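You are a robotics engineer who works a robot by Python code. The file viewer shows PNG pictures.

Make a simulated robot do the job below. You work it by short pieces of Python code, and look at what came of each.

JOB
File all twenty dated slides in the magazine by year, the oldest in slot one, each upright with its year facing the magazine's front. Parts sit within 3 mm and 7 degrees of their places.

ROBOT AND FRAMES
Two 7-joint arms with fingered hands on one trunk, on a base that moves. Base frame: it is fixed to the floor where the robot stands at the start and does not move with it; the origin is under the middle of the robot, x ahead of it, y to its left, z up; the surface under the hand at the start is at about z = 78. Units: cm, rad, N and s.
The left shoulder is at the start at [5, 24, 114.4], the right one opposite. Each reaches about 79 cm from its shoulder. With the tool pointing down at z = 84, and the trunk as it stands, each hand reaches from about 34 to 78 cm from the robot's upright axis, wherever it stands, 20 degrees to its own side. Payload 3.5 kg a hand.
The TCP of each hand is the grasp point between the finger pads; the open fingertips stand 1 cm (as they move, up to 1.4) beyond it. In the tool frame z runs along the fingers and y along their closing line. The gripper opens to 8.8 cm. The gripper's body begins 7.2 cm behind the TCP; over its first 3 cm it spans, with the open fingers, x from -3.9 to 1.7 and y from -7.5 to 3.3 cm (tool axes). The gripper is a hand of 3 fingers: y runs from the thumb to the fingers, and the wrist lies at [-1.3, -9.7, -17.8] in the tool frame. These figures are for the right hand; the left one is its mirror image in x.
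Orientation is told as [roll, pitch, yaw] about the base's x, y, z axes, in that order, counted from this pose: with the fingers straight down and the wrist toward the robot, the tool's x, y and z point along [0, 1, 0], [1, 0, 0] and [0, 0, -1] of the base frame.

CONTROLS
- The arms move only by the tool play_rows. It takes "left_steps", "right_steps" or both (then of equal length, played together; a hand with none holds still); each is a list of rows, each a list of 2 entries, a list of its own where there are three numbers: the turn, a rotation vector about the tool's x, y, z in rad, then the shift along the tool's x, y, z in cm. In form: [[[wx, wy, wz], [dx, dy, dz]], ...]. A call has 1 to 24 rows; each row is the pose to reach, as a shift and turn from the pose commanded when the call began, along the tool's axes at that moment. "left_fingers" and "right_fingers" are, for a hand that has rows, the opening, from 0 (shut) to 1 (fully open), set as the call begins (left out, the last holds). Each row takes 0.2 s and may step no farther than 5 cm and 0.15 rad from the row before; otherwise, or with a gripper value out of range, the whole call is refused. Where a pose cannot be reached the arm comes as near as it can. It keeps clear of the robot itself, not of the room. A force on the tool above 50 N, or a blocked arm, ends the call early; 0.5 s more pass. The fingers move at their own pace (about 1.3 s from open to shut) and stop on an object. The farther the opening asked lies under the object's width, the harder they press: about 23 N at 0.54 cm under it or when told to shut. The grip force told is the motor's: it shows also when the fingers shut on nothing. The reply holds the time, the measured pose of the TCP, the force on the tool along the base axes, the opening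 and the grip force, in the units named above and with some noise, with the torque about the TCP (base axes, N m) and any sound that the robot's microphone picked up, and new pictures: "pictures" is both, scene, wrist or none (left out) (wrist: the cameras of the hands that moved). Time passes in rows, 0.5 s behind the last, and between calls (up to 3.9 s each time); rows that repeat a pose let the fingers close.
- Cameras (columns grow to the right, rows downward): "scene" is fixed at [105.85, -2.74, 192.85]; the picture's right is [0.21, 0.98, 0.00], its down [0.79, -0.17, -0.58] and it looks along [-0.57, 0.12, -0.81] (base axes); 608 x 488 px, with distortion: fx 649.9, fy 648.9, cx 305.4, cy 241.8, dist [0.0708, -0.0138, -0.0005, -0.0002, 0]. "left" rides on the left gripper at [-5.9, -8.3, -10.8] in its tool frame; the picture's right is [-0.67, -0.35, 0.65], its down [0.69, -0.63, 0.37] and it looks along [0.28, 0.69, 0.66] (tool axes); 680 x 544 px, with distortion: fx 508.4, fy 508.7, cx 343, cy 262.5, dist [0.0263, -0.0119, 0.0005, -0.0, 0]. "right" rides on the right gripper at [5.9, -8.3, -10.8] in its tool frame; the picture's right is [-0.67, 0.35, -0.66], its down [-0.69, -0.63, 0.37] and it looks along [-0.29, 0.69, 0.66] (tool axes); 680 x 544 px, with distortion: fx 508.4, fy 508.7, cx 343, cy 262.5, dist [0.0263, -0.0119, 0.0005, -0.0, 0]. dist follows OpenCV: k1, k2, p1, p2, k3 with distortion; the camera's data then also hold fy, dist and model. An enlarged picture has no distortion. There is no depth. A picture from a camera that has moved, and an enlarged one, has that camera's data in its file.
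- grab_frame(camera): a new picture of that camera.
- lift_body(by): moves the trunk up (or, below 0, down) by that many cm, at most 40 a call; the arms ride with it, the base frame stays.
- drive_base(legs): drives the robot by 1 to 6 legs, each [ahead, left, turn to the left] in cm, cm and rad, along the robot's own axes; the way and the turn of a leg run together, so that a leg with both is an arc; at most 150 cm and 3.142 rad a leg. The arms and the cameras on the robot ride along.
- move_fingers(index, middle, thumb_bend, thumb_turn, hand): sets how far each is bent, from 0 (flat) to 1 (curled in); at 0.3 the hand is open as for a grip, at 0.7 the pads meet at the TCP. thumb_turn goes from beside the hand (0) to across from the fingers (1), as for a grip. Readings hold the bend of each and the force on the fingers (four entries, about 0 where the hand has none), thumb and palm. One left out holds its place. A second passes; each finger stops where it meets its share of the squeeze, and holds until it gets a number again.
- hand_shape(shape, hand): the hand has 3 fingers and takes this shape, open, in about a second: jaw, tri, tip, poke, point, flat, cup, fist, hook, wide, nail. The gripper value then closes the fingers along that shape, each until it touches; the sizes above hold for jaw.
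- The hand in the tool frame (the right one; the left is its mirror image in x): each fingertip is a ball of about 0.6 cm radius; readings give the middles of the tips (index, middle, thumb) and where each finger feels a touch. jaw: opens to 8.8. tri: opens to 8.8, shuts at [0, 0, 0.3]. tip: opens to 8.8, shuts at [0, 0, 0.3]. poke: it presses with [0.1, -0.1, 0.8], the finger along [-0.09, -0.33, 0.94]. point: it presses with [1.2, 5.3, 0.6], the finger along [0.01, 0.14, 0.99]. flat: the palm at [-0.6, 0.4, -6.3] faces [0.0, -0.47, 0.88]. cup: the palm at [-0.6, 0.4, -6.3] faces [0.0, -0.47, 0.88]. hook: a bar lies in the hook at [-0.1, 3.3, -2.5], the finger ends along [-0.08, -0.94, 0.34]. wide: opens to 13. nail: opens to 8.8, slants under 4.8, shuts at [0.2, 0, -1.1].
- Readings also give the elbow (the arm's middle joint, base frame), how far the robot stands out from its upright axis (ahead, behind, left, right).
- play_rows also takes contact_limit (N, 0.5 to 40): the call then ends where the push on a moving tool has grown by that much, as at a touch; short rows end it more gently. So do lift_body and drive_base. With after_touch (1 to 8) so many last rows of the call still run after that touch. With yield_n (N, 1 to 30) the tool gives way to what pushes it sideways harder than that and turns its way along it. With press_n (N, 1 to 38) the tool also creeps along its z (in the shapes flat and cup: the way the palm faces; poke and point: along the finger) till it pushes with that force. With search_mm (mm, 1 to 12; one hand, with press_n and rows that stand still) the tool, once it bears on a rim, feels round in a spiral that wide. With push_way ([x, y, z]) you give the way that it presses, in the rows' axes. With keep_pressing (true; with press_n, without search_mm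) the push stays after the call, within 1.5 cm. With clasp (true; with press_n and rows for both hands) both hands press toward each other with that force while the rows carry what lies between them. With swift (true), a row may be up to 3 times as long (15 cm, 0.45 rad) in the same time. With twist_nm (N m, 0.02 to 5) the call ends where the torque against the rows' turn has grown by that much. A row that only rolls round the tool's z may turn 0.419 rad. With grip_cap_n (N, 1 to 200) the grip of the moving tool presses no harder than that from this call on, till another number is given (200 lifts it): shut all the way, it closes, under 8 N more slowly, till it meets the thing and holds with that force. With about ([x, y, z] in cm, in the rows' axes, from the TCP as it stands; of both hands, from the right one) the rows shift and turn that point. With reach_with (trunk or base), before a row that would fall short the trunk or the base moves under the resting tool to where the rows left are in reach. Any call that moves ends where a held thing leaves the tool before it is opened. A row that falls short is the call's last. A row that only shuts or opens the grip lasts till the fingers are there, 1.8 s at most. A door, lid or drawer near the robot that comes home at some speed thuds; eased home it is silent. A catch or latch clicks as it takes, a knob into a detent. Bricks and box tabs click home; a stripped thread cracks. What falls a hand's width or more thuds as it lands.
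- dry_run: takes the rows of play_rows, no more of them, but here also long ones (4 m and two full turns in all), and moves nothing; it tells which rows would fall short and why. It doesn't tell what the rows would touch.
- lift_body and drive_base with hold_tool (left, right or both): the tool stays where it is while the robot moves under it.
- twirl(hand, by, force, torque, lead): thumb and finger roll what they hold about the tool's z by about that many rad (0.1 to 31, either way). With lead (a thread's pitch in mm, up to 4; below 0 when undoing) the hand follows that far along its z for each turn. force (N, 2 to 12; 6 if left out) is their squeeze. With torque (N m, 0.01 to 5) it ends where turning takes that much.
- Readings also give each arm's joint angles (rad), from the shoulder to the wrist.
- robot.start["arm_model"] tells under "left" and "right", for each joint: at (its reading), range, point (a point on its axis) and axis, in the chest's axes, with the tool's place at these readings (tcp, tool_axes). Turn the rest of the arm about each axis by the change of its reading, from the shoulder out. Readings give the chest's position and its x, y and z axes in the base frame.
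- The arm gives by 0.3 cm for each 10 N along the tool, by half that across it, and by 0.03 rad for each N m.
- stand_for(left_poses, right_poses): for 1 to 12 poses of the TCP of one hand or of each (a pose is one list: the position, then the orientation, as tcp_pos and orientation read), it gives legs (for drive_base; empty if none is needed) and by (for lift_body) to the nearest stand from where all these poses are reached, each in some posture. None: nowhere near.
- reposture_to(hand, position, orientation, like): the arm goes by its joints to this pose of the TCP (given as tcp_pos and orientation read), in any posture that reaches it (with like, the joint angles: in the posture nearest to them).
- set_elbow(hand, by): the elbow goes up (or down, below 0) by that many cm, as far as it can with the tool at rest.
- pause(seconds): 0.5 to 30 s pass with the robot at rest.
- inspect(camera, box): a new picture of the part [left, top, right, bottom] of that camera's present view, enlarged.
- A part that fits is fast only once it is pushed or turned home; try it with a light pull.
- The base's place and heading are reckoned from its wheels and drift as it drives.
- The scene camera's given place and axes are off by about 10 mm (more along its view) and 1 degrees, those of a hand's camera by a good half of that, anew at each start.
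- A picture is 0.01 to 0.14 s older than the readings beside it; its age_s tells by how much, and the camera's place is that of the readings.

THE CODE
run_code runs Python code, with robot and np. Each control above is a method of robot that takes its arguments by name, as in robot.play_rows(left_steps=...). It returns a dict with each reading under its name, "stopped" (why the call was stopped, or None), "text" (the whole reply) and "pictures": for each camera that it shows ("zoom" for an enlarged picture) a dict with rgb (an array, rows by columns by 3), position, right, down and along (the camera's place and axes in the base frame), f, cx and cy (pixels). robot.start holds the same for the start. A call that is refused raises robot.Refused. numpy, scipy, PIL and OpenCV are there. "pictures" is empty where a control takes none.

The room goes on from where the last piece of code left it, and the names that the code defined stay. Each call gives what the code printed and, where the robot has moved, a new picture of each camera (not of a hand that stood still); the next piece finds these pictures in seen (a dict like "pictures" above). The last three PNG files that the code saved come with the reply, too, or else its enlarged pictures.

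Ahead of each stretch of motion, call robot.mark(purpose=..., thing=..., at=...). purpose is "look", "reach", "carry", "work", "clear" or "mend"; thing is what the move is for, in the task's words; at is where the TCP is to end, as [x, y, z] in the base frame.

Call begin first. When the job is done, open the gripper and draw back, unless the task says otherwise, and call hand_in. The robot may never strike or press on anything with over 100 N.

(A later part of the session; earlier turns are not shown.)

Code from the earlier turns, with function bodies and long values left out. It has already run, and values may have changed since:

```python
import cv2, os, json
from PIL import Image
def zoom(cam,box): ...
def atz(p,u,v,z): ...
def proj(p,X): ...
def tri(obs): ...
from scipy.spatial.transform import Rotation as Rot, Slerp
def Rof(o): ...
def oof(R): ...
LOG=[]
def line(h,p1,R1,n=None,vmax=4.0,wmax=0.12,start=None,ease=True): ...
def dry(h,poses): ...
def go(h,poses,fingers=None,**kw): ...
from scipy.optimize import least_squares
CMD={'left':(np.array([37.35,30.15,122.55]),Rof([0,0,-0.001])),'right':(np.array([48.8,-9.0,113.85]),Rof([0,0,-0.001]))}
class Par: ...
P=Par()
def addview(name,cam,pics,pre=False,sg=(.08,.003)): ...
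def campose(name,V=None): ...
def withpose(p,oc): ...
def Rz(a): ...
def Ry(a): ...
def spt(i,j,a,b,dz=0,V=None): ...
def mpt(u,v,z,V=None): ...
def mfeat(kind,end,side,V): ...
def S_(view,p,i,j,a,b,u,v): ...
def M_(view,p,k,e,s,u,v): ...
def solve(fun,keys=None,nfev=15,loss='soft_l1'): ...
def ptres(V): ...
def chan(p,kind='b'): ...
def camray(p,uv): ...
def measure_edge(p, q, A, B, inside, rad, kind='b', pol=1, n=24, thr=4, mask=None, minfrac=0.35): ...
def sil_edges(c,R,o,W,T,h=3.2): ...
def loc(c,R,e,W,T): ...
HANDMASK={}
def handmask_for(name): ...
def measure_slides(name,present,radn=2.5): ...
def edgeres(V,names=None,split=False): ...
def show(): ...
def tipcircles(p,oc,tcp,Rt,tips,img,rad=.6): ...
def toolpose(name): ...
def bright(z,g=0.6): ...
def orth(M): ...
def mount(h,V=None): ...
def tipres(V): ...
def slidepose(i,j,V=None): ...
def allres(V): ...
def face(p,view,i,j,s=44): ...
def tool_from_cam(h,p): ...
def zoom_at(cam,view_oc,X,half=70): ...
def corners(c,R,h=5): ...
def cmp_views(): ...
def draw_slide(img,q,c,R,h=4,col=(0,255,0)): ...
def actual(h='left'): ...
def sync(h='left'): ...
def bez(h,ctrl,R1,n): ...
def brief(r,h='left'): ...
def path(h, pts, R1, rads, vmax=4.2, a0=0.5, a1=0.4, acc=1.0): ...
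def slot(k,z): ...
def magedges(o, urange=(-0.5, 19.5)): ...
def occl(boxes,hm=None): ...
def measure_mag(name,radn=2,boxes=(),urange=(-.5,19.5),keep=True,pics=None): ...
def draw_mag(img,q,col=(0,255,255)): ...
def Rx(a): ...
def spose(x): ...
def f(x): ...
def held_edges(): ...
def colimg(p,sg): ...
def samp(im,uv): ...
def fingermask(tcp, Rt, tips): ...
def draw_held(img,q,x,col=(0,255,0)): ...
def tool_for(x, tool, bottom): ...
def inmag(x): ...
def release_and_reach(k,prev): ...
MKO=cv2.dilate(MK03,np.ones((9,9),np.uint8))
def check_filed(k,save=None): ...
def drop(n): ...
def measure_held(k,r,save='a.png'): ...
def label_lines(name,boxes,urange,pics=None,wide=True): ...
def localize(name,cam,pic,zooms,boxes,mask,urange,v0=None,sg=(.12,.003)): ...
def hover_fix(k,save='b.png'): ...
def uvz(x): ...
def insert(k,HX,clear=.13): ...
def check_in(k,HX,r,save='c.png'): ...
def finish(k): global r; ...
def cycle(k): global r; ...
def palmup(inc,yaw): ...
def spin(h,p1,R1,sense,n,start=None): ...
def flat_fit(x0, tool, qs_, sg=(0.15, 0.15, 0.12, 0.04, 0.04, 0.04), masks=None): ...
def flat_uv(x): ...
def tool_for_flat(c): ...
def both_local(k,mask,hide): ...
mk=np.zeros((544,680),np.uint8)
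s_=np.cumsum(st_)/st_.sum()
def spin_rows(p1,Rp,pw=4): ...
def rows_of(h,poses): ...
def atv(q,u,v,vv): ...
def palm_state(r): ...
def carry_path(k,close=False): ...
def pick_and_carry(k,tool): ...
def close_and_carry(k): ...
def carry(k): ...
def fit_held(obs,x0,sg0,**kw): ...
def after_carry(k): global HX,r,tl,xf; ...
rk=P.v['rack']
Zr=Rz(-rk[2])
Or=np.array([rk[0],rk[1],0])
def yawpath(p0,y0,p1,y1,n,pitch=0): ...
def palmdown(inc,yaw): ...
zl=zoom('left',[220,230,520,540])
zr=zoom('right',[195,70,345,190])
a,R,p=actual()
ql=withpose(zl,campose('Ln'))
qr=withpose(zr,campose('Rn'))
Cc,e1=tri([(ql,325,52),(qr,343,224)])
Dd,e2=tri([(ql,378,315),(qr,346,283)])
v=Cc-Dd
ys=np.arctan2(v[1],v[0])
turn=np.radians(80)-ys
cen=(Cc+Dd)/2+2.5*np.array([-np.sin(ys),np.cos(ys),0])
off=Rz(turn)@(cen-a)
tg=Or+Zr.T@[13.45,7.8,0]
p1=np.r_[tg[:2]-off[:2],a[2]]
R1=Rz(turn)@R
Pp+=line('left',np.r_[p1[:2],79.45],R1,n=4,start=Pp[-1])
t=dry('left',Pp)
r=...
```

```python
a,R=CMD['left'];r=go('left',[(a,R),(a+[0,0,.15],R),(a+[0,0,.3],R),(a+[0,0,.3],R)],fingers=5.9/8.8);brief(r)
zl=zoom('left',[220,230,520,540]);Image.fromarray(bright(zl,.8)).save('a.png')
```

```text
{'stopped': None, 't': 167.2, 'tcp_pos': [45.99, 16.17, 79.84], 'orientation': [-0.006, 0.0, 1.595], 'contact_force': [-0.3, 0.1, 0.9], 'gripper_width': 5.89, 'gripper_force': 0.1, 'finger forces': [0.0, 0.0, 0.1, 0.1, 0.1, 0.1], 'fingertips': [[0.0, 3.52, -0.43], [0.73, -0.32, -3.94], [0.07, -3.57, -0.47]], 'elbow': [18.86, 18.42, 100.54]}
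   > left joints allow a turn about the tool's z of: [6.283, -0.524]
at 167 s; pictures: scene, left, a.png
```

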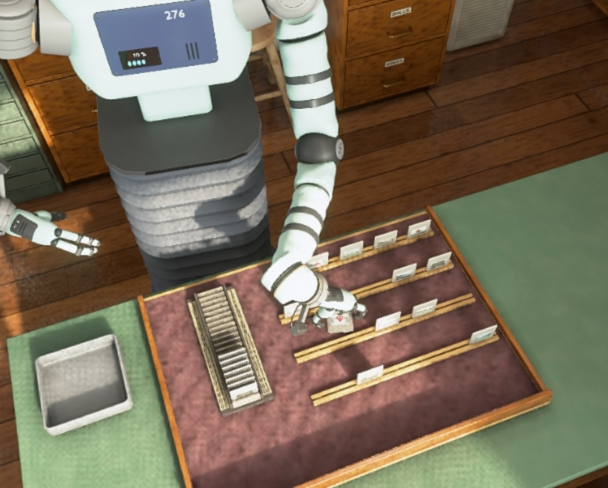

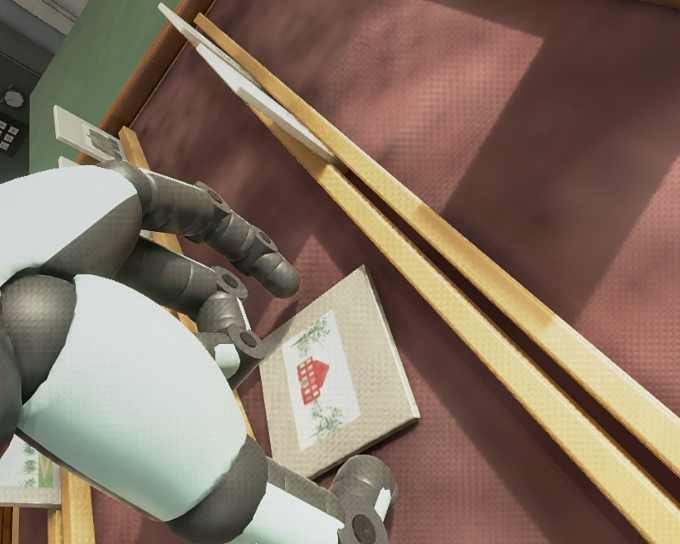

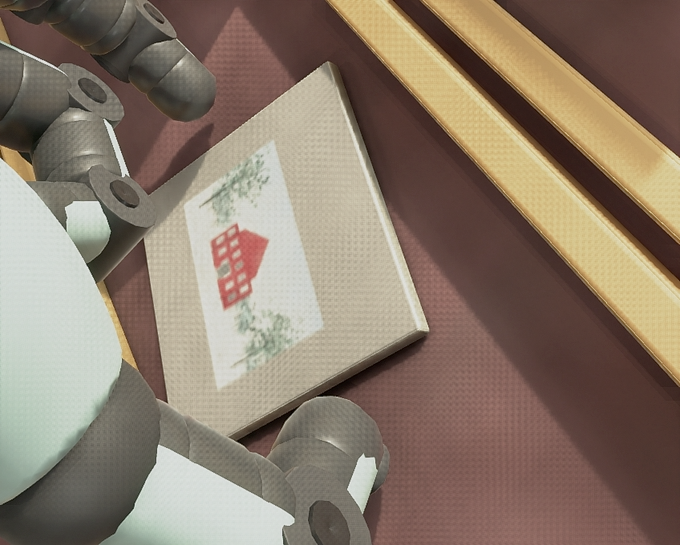

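```python
a,R,p=actual();addview('Ln','left',[p]);ql=withpose(zl,campose('Ln'));drop('Ln')
Cc=atz(ql,329,62,79.48);Dd=atz(ql,420,329,79.48);E_=atz(ql,229,434,79.48);v=Cc-Dd;ys=np.arctan2(v[1],v[0]);v2=Dd-E_
print(np.linalg.norm(v),np.degrees(ys),np.degrees(np.arctan2(v2[1],v2[0]))+90)
cen=(Cc+Dd)/2+2.5*np.array([-np.sin(ys),np.cos(ys),0]);print(cen,Zr@(cen-Or),a)
CMD['left']=(a,R);R1=Rof([0,0,ys])
r=go('left',line('left',np.r_[cen[:2],79.75],R1,n=4),contact_limit=2);brief(r)
r=go('left',[CMD['left']]*3+line('left',np.r_[cen[:2],79.35],R1,n=2),fingers=5.25/8.8,contact_limit=2.5);brief(r)
r=go('left',[CMD['left']]*6,press_n=4);brief(r);print(r.get('left_touch'),r.get('left_mean force'))
r=go('left',[CMD['left']]*4,fingers=4.5/8.8,grip_cap_n=5,press_n=4);brief(r);print(r.get('left_touch'),r.get('left_mean force'))
zl=zoom('left',[220,230,520,540]);Image.fromarray(bright(zl,.8)).save('a.png')
```

```text
4.968999327432616 81.15618562356543 80.80292140779582
[45.668 16.456 79.48 ] [13.499  7.557 79.48 ] [46.146 16.256 79.828]
{'stopped': None, 't': 168.5, 'tcp_pos': [45.6, 16.55, 79.84], 'orientation': [-0.002, -0.006, 1.422], 'contact_force': [-0.3, -0.5, 0.1], 'gripper_width': 5.89, 'gripper_force': 0.0, 'finger forces': [0.0, 0.0, 0.1, 0.0, 0.0, 0.0], 'fingertips': [[0.0, 3.52, -0.43], [0.73, -0.32, -3.94], [0.07, -3.57, -0.47]], 'elbow': [17.75, 20.97, 100.4]}
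   > left joints allow a turn about the tool's z of: [6.283, -0.698]
{'stopped': None, 't': 170.8, 'tcp_pos': [45.7, 16.59, 79.44], 'orientation': [-0.002, -0.004, 1.422], 'contact_force': [0.1, 1.0, -0.9], 'gripper_width': 5.36, 'gripper_force': 0.1, 'finger forces': [0.0, 0.1, 0.0, 0.0, 0.0, 0.0], 'fingertips': [[-0.04, 2.84, -0.78], [0.72, -0.33, -4.31], [0.0, -3.03, -0.82]], 'elbow': [17.74, 20.73, 100.11]}
   > left joints allow a turn about the tool's z of: [6.283, -0.698]
{'stopped': None, 't': 172.2, 'tcp_pos': [45.67, 16.62, 79.01], 'orientation': [-0.003, -0.006, 1.422], 'contact_force': [-1.2, -0.9, 2.8], 'gripper_width': 5.14, 'gripper_force': 0.1, 'finger forces': [2.1, 0.1, 0.0, 0.0, 1.0, 0.1], 'fingertips': [[-0.01, 3.22, -0.74], [0.71, -0.27, -3.99], [-0.16, -3.24, -0.88]], 'elbow': [17.64, 20.8, 100.12]}
   > left joints allow a turn about the tool's z of: [6.283, -0.698]
[[-0.24, 3.05, -0.04], None, [0.15, -2.96, -0.14]] [-0.24, -0.06, 1.49]
{'stopped': None, 't': 174.5, 'tcp_pos': [45.59, 16.56, 78.66], 'orientation': [-0.003, -0.004, 1.422], 'contact_force': [-1.3, -1.4, 3.9], 'gripper_width': 4.53, 'gripper_force': 0.7, 'finger forces': [0.9, 0.0, 0.0, 0.0, 3.4, 0.0], 'fingertips': [[0.03, 2.86, -1.12], [0.75, -0.29, -4.28], [0.04, -2.77, -1.24]], 'elbow': [18.14, 20.71, 100.3]}
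   > left joints allow a turn about the tool's z of: [6.283, -0.698]
[[0.09, 2.61, -0.75], None, [-0.01, -2.39, -0.74]] [-0.21, -0.05, 2.87]
at 175 s; pictures: scene, left, a.png
```

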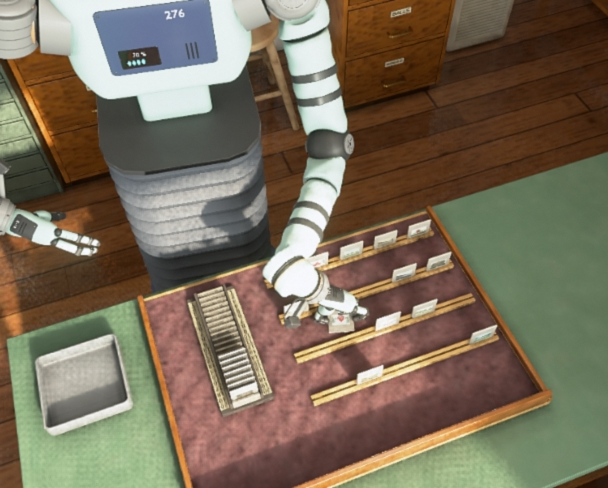

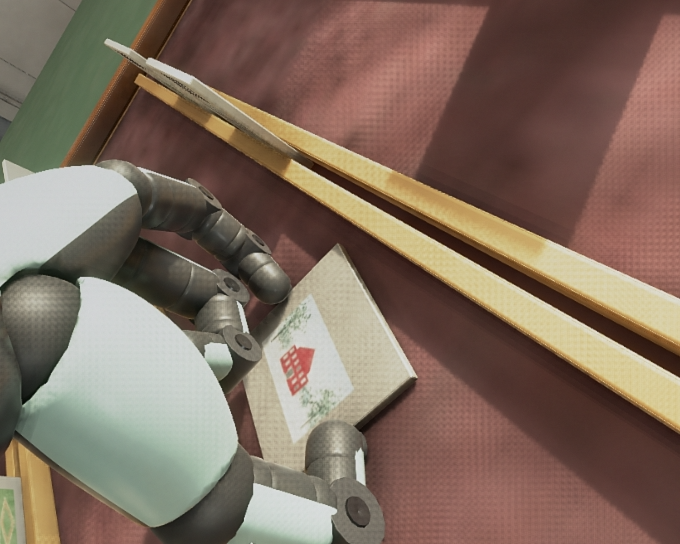

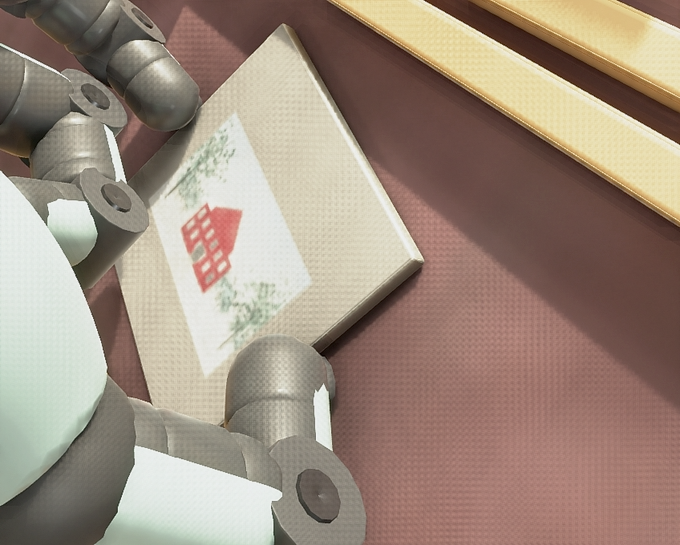

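```python
r=go('left',[CMD['left']]*4,fingers=0.0,grip_cap_n=5,press_n=3);brief(r);print(r.get('left_touch'),r.get('left_mean force'))
if r['left_gripper_width']>3.6 and r['left_gripper_force']>3:
    sync();a,R=CMD['left'];r=go('left',[(a+[0,0,z],R) for z in (.3,.9,1.6,2.2)]);brief(r);print(r.get('left_touch'))
zl=zoom('left',[220,230,520,540]);Image.fromarray(bright(zl,.8)).save('a.png')
zr=zoom('right',[195,70,345,190]);Image.fromarray(bright(zr,.8)).save('b.png')
```

```text
{'stopped': None, 't': 175.6, 'tcp_pos': [45.57, 16.55, 78.71], 'orientation': [-0.003, -0.006, 1.422], 'contact_force': [0.9, 0.4, 3.3], 'gripper_width': 4.36, 'gripper_force': 5.0, 'finger forces': [5.2, 0.0, 0.0, 0.0, 4.7, 0.1], 'fingertips': [[0.03, 2.86, -1.12], [0.7, -0.31, -4.7], [0.05, -2.86, -1.13]], 'elbow': [17.67, 20.95, 100.32]}
   > left joints allow a turn about the tool's z of: [6.283, -0.698]
[[0.1, 2.59, -0.64], None, [0.15, -2.48, -0.59]] [0.27, -1.06, 4.15]
{'stopped': None, 't': 176.8, 'tcp_pos': [45.61, 16.42, 80.96], 'orientation': [-0.003, -0.004, 1.422], 'contact_force': [0.7, 0.5, 0.1], 'gripper_width': 4.34, 'gripper_force': 4.7, 'finger forces': [5.1, 0.1, 0.0, 0.0, 5.1, 0.0], 'fingertips': [[0.03, 2.76, -1.0], [0.72, -0.16, -4.83], [-0.13, -2.75, -1.08]], 'elbow': [17.54, 20.62, 100.32]}
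   > left joints allow a turn about the tool's z of: [2.269, -0.698]
[[0.39, 2.74, -0.5], None, [0.18, -2.31, -0.55]]
at 177 s; pictures: scene, left, a.png, b.png
```

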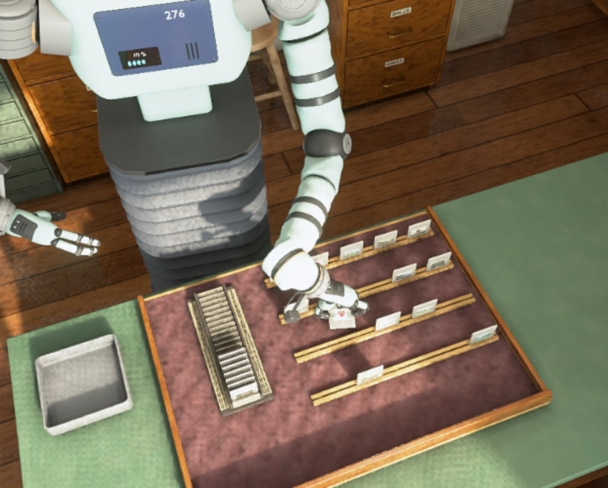

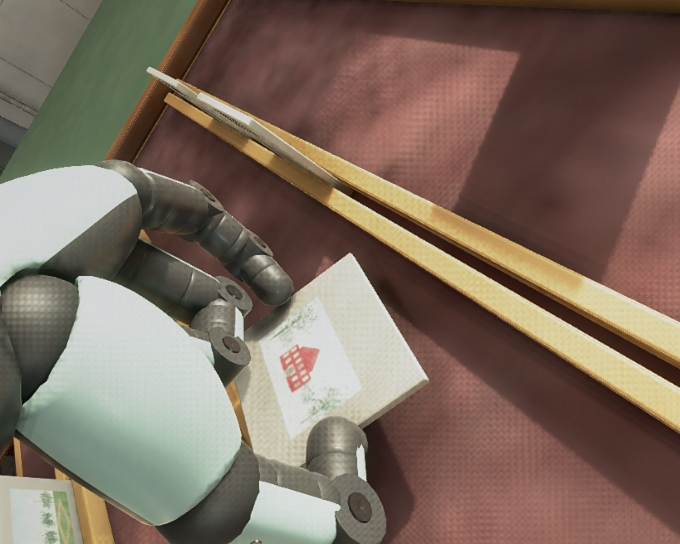

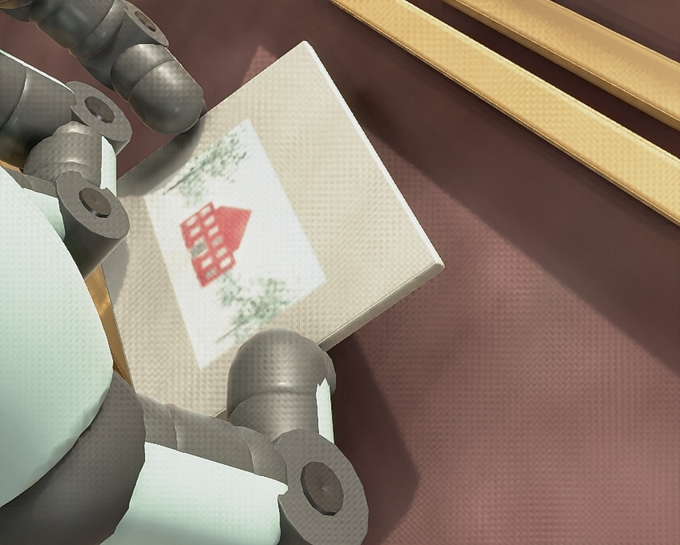

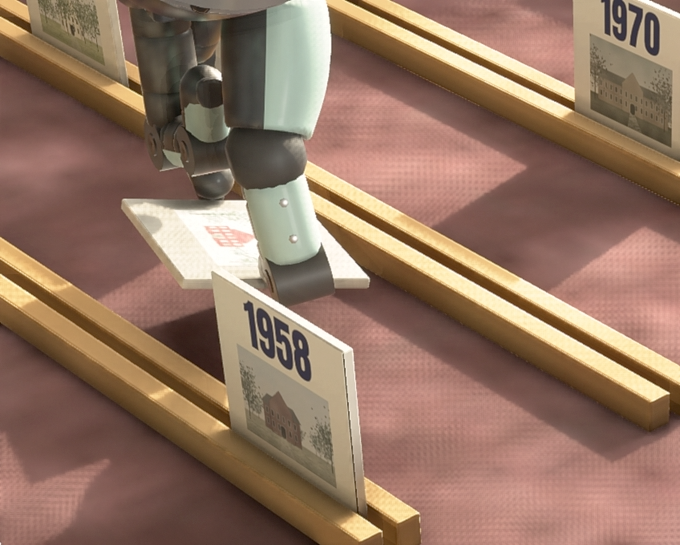

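```python
a,R,p=actual();addview('Ln','left',[p]);ql=withpose(zl,campose('Ln'));addview('Rn','right',[robot.grab_frame(camera='right')['pictures']['right']]);P.v['v_Rn']=np.array([0.019,0.126,0.104,0.001,0.003,0.002]);qr=withpose(zr,campose('Rn'));drop('Ln');drop('Rn')
def f(x):
    c,Rr=spose(x);F=lambda u,v:c+Rr@[u,v,.15]
    return np.r_[(proj(ql,[F(2.48,2.48),F(2.48,-2.48)])-[(305,41),(436,263)]).ravel(),(proj(qr,[F(-2.48,2.48),F(-2.48,-2.48),F(2.48,-2.48)])-[(122,200),(184,279),(369,279)]).ravel()]
s=least_squares(f,np.r_[a+[0,0,.5],0,0,ys-np.pi/2]);print(s.x,s.fun.round(1),R.T@(s.x[:3]-a))
c,Rr=spose(s.x);FT=(R.T@(c-a),R.T@Rr@Rz(np.pi))   # slide x axis now runs from top to bottom
p1,R1=tool_for_flat(mpt(16.2,0,86.6));print(p1,oof(R1))
CMD['left']=(a,R)
robot.mark(purpose='mend',thing='fallen slide 1982, laid on the filed slides for a new grip',at=(p1-[0,0,1]).tolist())
Pp=line('left',np.r_[a[:2],86.8],R,n=6);r=go('left',Pp);print(r['left_finger forces'])
p0,Ra=CMD['left'];w=Rot.from_matrix(R1@Ra.T).as_rotvec();print(w)
Pp=[(np.r_[p0[:2]+(p1-p0)[:2]*s,86.8+(p1[2]-86.8)*s**6],Rot.from_rotvec(w*s).as_matrix()@Ra) for s in s_];t=dry('left',Pp);print(t)
if 'every' in t and w[2]<0 and r['left_finger forces'][0]>3:
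    r=go('left',Pp);brief(r);print(r.get('left_touch'),r['left_joint angles'])
```

```text
[45.466 16.871 81.198 -0.006  0.207 -0.136] [ 0.4  1.1  2.1 -0.5 -0.2 -1.3 -1.8  1.1 -1.4 -2.7] [ 0.079  0.18  -0.315]
[51.07  -5.215 86.305] [-0.207 -0.013 -1.436]
[4.9, 0.1, 0.0, 0.0, 5.1, 0.0]
[-0.299 -0.011 -2.846]
every row is in reach
left fingertips at the last pose, as now bent (base frame): [[51.7, -8.1, 87.5], [52.7, -4.8, 91.0], [50.9, -2.6, 87.5]]
STOPPED stopped in row 7 (left hand): the held thing left the tool; the commanded pose is now the measured one
{'stopped': 'stopped in row 7 (left hand): the held thing left the tool; the commanded pose is now the measured one', 't': 180.0, 'tcp_pos': [46.69, 12.01, 86.75], 'orientation': [-0.03, 0.05, 0.815], 'contact_force': [0.6, -0.3, -0.1], 'gripper_width': 2.83, 'gripper_force': 0.0, 'finger forces': [0.0, 0.1, 0.0, 0.1, 0.0, 0.0], 'fingertips': [[-0.16, 1.83, -1.0], [0.71, -0.29, -3.93], [-0.16, -2.11, -1.07]], 'elbow': [18.08, 26.06, 102.05]}
   > left joints allow a turn about the tool's z of: [1.571, -1.047]
   > heard: thud
   > stopped in row 7 (left hand): the held thing left the tool; the commanded pose is now the measured one
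None [0.424, 0.41, -0.628, 1.737, 0.709, -2.147, 2.241]
at 180 s; pictures: scene, left
```

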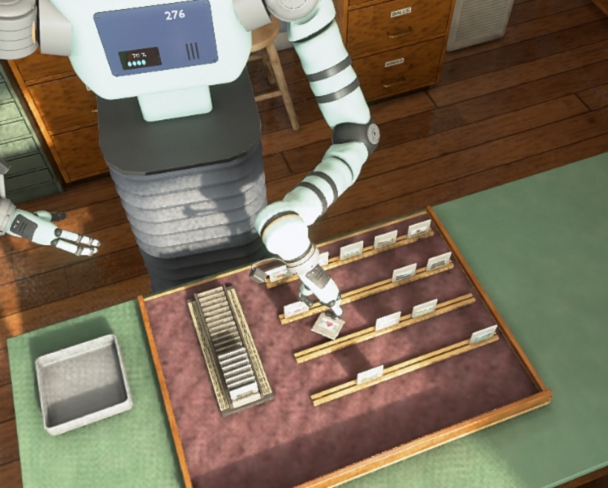

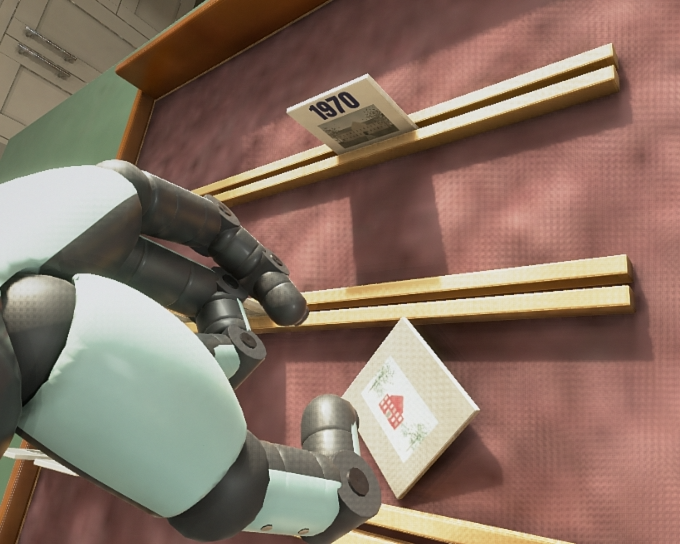

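```python
prev=None
for h,c_,d in LOG:
    cur=(d['robot x, y, heading'],)
    if cur!=prev: print(d['t'],d['robot x, y, heading'],d['chest position'],d['right_tcp_pos'])
    prev=cur
print(r['text'])
zs_=zoom('scene',[290,292,370,356]);Image.fromarray(zs_['rgb']).save('a.png')
zl=zoom('left',[320,300,520,520]);Image.fromarray(bright(zl,.9)).save('b.png')
```

```text
8.1 [1.28, -7.68, -0.001] [-0.41, -7.53, 127.02] [26.65, -28.51, 98.18]
22.6 [1.4, -7.75, 0.006] [-0.27, -7.5, 127.02] [26.85, -28.6, 98.16]
26.6 [1.4, -7.76, 0.006] [-0.37, -7.52, 126.92] [26.87, -28.55, 98.17]
175.6 [1.41, -7.76, 0.006] [-0.47, -7.69, 127.12] [26.83, -28.7, 98.27]
176.8 [1.4, -7.76, 0.006] [-0.27, -7.51, 126.98] [26.85, -28.69, 98.27]
t: 180.0
left_tcp_pos: [46.69, 12.01, 86.75]
left_orientation: [-0.03, 0.05, 0.815]
left_contact_force: [0.6, -0.3, -0.1]
left_ft_torque: [0.03, -0.03, -0.04]
left_gripper_width: 2.83
left_gripper_force: 0.0
left_shape: nail
left_bend: [0.7, 0.94, 0.45, 1.0]
left_finger forces: [0.0, 0.1, 0.0, 0.1, 0.0, 0.0]
left_fingertips: [[-0.16, 1.83, -1.0], [0.71, -0.29, -3.93], [-0.16, -2.11, -1.07]]
left_joint angles: [0.424, 0.41, -0.628, 1.737, 0.709, -2.147, 2.241]
left_elbow: [18.08, 26.06, 102.05]
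right_tcp_pos: [26.84, -28.69, 98.27]
right_orientation: [0.752, -0.005, 0.601]
right_contact_force: [-0.6, 0.6, -0.7]
right_ft_torque: [-0.05, -0.04, -0.01]
right_gripper_width: 8.77
right_gripper_force: 0.0
right_shape: jaw
right_bend: [0.3, 0.3, 0.3, 0.97]
right_finger forces: [0.0, 0.0, 0.1, 0.0, 0.0, 0.1]
right_fingertips: [[0.5, 4.84, 0.22], [-0.94, 4.97, 0.28], [0.0, -5.0, 0.07]]
right_joint angles: [1.524, 1.555, -2.398, 2.243, -2.52, -0.387, -1.674]
right_elbow: [16.87, -58.56, 134.17]
left joints allow a turn about the tool's z of: [1.571, -1.047]
trunk travel left (down, up): [-34.5, 11.0]
robot x, y, heading: [1.4, -7.76, 0.006]
stands out: [49.6, 23.9, 40.6, 58.8]
chest position: [-0.27, -7.51, 126.93]
chest axes: [[0.9994, 0.0007, -0.0352], [-0.0007, 1.0, 0.001], [0.0352, -0.001, 0.9994]]
heard: thud
stopped in row 7 (left hand): the held thing left the tool; the commanded pose is now the measured one
at 181 s; pictures: a.png, b.png
```

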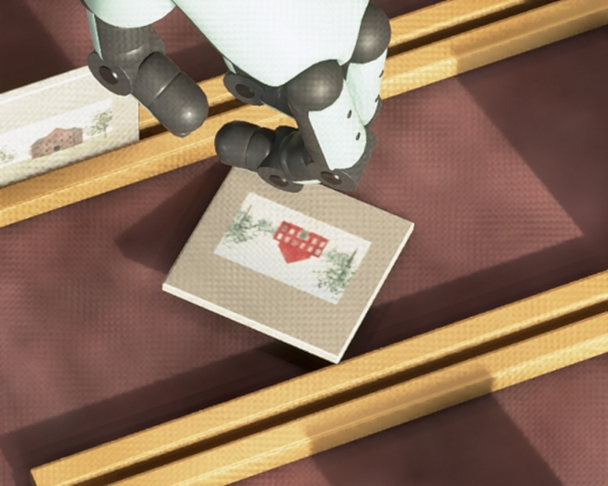

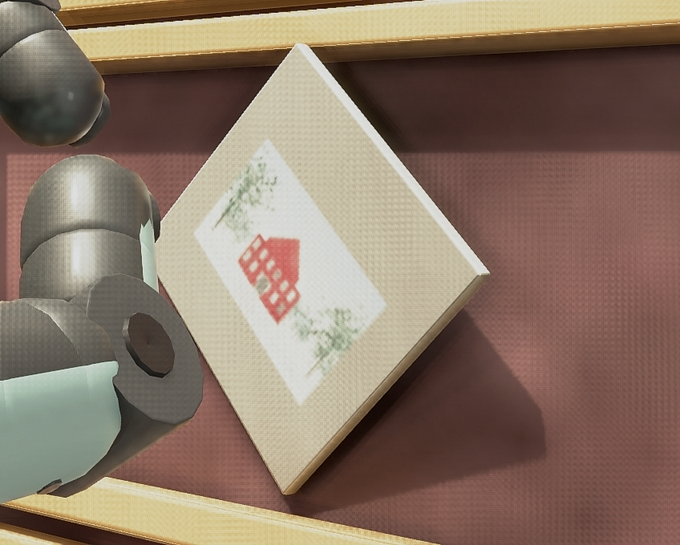

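```python
a,R,p=actual();addview('Ln','left',[p]);HANDMASK['Ln']=cv2.dilate(mk*0+MKO,np.ones((45,45),np.uint8));print(measure_slides('Ln',[(3,1)],4));solve(lambda V:edgeres(V,['Ln']),keys=['v_Ln']);print(P.v['v_Ln'])
ql=withpose(zl,campose('Ln'));qs=withpose(zs_,campose('sc'));drop('Ln')
zr=zoom('right',[215,100,335,196]);addview('Rn','right',[robot.grab_frame(camera='right')['pictures']['right']]);P.v['v_Rn']=np.array([0.019,0.126,0.104,0.001,0.003,0.002]);qr=withpose(zr,campose('Rn'));drop('Rn')
def f(x):
    c,Rr=spose(x);F=lambda u,v:c+Rr@[u,v,.15]
    return np.r_[(proj(ql,[F(2.48,2.48),F(2.48,-2.48),F(-2.48,-2.48)])-[(297,44),(479,273),(284,492)]).ravel(),(proj(qs,[F(2.48,2.48),F(2.48,-2.48),F(-2.48,2.48)])-[(337,356),(163,285),(413,224)]).ravel()]
s=least_squares(f,np.r_[46.3,13.7,79.9,0,0,-.6]);print(s.x,np.degrees(s.x[3:]),s.fun.round(1));c,Rr=spose(s.x);XF=s.x
for nm,(u,v) in dict(A=(-1,-1),B=(-1,1),C=(1,1),D=(1,-1)).items():print(nm,Zr@(c+Rr@[2.5*u,2.5*v,-.15]-Or))
Image.fromarray(zr['rgb']).save('a.png')
```

```text
3
[-0.091  0.045 -0.098 -0.001  0.002  0.001]
[46.214 13.909 79.685 -0.004 -0.186 -0.661] [ -0.254 -10.64  -37.858] [ 0.9  0.2  0.5 -0.   0.9 -1.4  1.3  0.6  0.1 -2.7  0.3 -1.9]
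A [10.18   4.983 79.087]
B [13.793  8.439 79.065]
C [17.193  4.89  79.988]
D [13.579  1.435 80.01 ]
at 181 s; pictures: a.png
```

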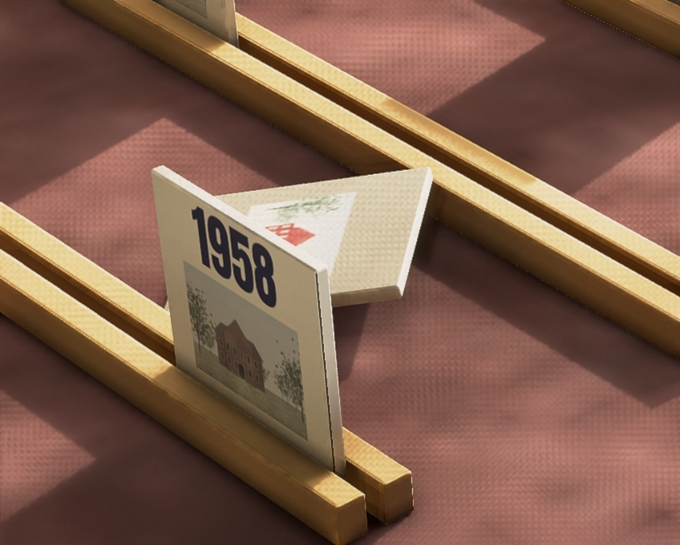

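```python
Pc=Or+Zr.T@[14.25,4.36,0];YP=np.radians(64)+rk[2]
robot.mark(purpose='mend',thing='fallen slide 1982',at=np.r_[Pc[:2],79.2].tolist())
sync();r=go('left',line('left',np.r_[Pc[:2],82.0],Rof([0,0,YP]),n=9),fingers=6.1/8.8,contact_limit=3);brief(r)
```

```text
{'stopped': None, 't': 183.8, 'tcp_pos': [47.09, 13.46, 82.08], 'orientation': [-0.005, -0.003, 1.261], 'contact_force': [0.1, -0.3, -0.6], 'gripper_width': 6.06, 'gripper_force': 0.0, 'finger forces': [0.0, 0.0, 0.0, 0.1, 0.1, 0.0], 'fingertips': [[-0.02, 3.59, -0.27], [0.71, -0.29, -3.93], [-0.01, -3.64, -0.41]], 'elbow': [18.42, 19.88, 100.66]}
   > left joints allow a turn about the tool's z of: [2.094, -0.698]
at 184 s; pictures: scene, left
```

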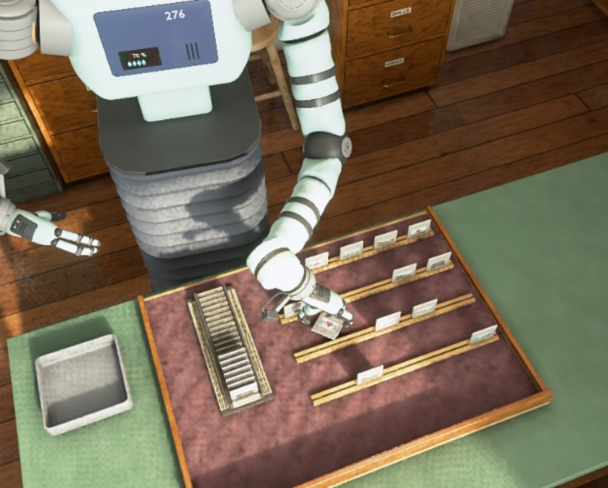

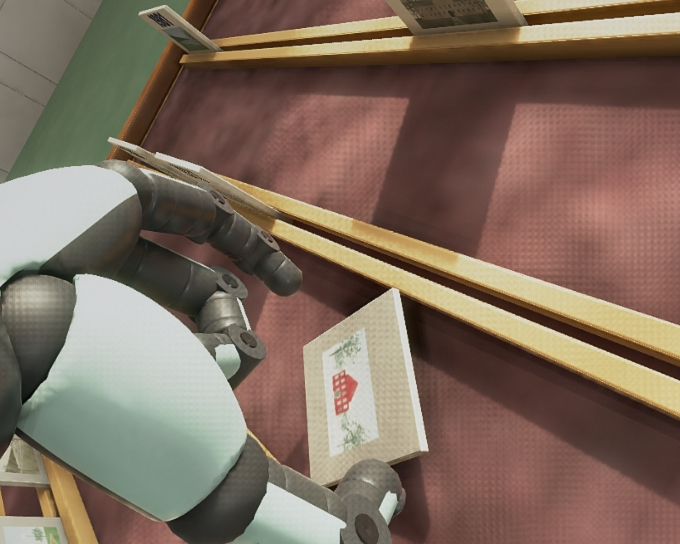

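```python
import inspect as _ins
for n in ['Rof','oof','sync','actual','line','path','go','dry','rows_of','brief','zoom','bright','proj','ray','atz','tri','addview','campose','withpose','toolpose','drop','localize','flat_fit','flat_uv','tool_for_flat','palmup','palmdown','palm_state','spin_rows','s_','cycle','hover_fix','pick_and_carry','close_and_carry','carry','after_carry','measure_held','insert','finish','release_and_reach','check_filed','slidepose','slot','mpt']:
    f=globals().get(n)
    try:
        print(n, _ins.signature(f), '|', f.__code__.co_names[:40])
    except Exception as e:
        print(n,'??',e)
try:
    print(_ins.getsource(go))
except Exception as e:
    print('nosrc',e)
r=robot.grab_frame(camera='left')
print(r['text'][:1500])
```

```text
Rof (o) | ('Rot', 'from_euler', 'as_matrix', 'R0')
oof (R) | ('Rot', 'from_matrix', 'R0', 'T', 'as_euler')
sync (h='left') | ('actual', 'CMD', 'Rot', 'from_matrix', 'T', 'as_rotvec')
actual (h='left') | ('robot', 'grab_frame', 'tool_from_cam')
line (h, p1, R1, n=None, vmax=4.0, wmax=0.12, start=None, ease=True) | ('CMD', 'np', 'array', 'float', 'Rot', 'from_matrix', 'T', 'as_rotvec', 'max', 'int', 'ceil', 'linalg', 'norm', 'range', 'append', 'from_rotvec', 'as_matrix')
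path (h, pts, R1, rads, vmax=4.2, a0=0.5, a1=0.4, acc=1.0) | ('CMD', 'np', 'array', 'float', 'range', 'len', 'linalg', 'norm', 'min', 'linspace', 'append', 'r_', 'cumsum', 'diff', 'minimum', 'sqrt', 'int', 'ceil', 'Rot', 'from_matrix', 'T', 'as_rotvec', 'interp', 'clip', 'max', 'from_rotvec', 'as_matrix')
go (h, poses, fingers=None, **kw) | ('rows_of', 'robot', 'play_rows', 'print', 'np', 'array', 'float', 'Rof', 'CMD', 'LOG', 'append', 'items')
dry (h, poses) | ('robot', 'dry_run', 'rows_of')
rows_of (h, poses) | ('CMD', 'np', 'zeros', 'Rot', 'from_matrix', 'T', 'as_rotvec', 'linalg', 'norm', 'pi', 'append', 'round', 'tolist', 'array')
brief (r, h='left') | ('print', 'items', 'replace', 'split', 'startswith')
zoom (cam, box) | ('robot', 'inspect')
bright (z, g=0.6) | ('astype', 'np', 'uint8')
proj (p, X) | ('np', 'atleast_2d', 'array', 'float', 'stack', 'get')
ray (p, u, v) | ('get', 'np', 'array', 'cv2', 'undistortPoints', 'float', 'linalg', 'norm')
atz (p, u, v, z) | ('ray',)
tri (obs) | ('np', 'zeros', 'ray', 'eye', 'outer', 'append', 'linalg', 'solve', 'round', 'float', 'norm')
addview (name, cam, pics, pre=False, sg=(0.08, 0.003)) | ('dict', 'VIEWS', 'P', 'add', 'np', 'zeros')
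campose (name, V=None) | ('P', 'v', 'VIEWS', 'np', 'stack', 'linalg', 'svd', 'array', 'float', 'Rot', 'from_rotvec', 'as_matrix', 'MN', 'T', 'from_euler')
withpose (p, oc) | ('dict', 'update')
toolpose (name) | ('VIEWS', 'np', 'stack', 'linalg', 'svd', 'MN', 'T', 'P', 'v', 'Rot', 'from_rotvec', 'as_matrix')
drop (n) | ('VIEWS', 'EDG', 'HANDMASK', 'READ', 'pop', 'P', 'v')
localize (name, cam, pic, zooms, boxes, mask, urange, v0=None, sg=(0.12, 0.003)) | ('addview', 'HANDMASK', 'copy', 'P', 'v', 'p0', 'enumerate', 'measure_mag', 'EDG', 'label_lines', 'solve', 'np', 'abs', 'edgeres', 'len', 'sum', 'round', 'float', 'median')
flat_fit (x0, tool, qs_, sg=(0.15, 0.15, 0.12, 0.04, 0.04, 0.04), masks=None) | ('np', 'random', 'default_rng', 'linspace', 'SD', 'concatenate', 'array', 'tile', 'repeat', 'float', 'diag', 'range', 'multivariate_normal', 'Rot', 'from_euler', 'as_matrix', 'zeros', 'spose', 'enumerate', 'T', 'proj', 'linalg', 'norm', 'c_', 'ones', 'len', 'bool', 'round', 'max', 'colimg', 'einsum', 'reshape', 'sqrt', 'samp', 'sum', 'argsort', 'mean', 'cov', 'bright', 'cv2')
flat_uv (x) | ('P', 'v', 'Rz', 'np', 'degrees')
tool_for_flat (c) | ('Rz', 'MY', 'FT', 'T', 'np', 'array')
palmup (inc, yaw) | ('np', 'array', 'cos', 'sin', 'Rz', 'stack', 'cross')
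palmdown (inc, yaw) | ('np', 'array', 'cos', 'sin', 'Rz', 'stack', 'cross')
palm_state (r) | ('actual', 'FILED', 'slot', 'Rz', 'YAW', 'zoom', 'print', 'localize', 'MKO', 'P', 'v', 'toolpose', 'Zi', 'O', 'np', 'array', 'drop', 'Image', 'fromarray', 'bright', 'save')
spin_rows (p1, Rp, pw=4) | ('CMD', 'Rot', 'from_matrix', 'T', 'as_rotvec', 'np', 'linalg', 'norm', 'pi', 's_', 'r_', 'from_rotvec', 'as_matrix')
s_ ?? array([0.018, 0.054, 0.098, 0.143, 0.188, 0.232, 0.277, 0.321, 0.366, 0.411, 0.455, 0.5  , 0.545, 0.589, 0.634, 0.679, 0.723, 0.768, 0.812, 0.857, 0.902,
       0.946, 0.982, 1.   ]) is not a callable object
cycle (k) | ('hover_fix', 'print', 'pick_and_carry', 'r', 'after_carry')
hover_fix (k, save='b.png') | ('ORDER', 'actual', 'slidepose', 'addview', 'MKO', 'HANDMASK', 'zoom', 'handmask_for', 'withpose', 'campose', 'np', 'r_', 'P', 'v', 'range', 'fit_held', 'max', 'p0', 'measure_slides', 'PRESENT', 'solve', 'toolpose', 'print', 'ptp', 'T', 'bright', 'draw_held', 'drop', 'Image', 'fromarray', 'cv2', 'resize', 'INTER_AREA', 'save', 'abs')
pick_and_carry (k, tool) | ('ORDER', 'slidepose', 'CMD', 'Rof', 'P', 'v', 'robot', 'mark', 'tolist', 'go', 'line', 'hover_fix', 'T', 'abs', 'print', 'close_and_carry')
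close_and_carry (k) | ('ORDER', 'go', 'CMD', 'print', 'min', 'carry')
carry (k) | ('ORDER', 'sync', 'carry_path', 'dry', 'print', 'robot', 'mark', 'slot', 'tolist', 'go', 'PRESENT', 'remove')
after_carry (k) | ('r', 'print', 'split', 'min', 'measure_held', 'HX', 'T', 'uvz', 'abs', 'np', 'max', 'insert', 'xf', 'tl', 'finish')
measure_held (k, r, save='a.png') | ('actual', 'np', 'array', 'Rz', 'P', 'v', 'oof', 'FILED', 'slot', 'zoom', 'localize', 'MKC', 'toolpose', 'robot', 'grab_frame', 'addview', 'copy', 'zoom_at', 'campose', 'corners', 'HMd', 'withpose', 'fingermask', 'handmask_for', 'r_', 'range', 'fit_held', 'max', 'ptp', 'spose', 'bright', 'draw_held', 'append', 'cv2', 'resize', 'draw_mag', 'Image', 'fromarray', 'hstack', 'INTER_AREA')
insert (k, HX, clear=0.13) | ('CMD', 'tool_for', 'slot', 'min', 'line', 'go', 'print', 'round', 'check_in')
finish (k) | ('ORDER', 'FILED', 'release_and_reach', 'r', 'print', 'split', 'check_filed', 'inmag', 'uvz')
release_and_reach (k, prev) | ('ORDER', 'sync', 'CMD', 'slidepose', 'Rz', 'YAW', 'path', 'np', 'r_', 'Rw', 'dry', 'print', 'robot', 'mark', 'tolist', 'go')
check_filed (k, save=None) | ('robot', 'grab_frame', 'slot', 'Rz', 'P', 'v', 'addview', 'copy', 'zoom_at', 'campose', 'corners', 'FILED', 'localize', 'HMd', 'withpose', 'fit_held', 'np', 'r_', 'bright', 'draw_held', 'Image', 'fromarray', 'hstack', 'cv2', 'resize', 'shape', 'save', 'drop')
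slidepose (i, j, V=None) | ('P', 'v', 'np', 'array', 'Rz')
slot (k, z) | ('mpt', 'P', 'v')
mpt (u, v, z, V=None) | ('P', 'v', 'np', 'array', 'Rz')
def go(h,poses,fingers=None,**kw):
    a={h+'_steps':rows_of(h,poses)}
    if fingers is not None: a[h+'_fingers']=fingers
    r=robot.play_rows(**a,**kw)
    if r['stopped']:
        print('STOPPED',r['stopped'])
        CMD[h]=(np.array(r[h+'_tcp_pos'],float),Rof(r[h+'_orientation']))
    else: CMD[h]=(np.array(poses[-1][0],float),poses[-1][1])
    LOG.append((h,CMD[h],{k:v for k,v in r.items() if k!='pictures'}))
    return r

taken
at 184 s; pictures: none, as the robot has not moved
```

```python
print(CMD, FT if 'FT' in globals() else None, XF, Pc, YP)
for l in LOG[-14:]:
    d=l[2]; print(np.round(l[1][0],2), np.round(oof(l[1][1]),3), d.get('left_opening'), d.get('left_grip_force'), d.get('stopped'))
print(LOG[-1][2].keys())
```

```text
{'left': (array([46.877, 13.403, 82.   ]), array([[-0.953,  0.303, -0.   ],
       [ 0.303,  0.953, -0.   ],
       [-0.   ,  0.   , -1.   ]])), 'right': (array([ 27., -29.,  98.]), array([[-0.413,  0.825, -0.385],
       [ 0.604,  0.565,  0.563],
       [ 0.682,  0.   , -0.732]]))} (array([ 0.079,  0.18 , -0.315]), array([[ 0.979, -0.014, -0.206],
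       [-0.011, -1.   ,  0.013],
       [-0.206, -0.01 , -0.979]])) [46.214 13.909 79.685 -0.004 -0.186 -0.661] [46.877 13.403  0.   ] 1.2631251261285408
[45.69 16.37 79.6 ] [0.    0.    1.297] None None None
[45.69 16.37 79.6 ] [0.    0.    1.297] None None None
[45.91 16.42 80.74] [-0.005  0.001  1.298] None None None
[45.94 16.49 79.45] [-0.005  0.004  1.597] None None None
[45.94 16.49 79.75] [-0.005  0.004  1.597] None None None
[45.67 16.46 79.75] [0.    0.    1.416] None None None
[45.67 16.46 79.35] [0.    0.    1.416] None None None
[45.67 16.46 79.35] [0.    0.    1.416] None None None
[45.67 16.46 79.35] [0.    0.    1.416] None None None
[45.67 16.46 79.35] [0.    0.    1.416] None None None
[45.53 16.51 81.06] [-0.001 -0.005  1.423] None None None
[45.52 16.68 86.8 ] [-0.    -0.004  1.423] None None None
[46.69 12.01 86.75] [-0.03   0.05   0.815] None None stopped in row 7 (left hand): the held thing left the tool; the commanded pose is now the measured one
[46.88 13.4  82.  ] [-0.     0.     1.263] None None None
dict_keys(['stopped', 'text', 't', 'left_tcp_pos', 'left_orientation', 'left_contact_force', 'left_ft_torque', 'left_gripper_width', 'left_gripper_force', 'left_shape', 'left_bend', 'left_finger forces', 'left_fingertips', 'left_joint angles', 'left_elbow', 'right_tcp_pos', 'right_orientation', 'right_contact_force', 'right_ft_torque', 'right_gripper_width', 'right_gripper_force', 'right_shape', 'right_bend', 'right_finger forces', 'right_fingertips', 'right_joint angles', 'right_elbow', "left joints allow a turn about the tool's z of", 'trunk travel left (down, up)', 'robot x, y, heading', 'stands out', 'chest position', 'chest axes'])
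at 184 s; pictures: none, as the robot has not moved
```

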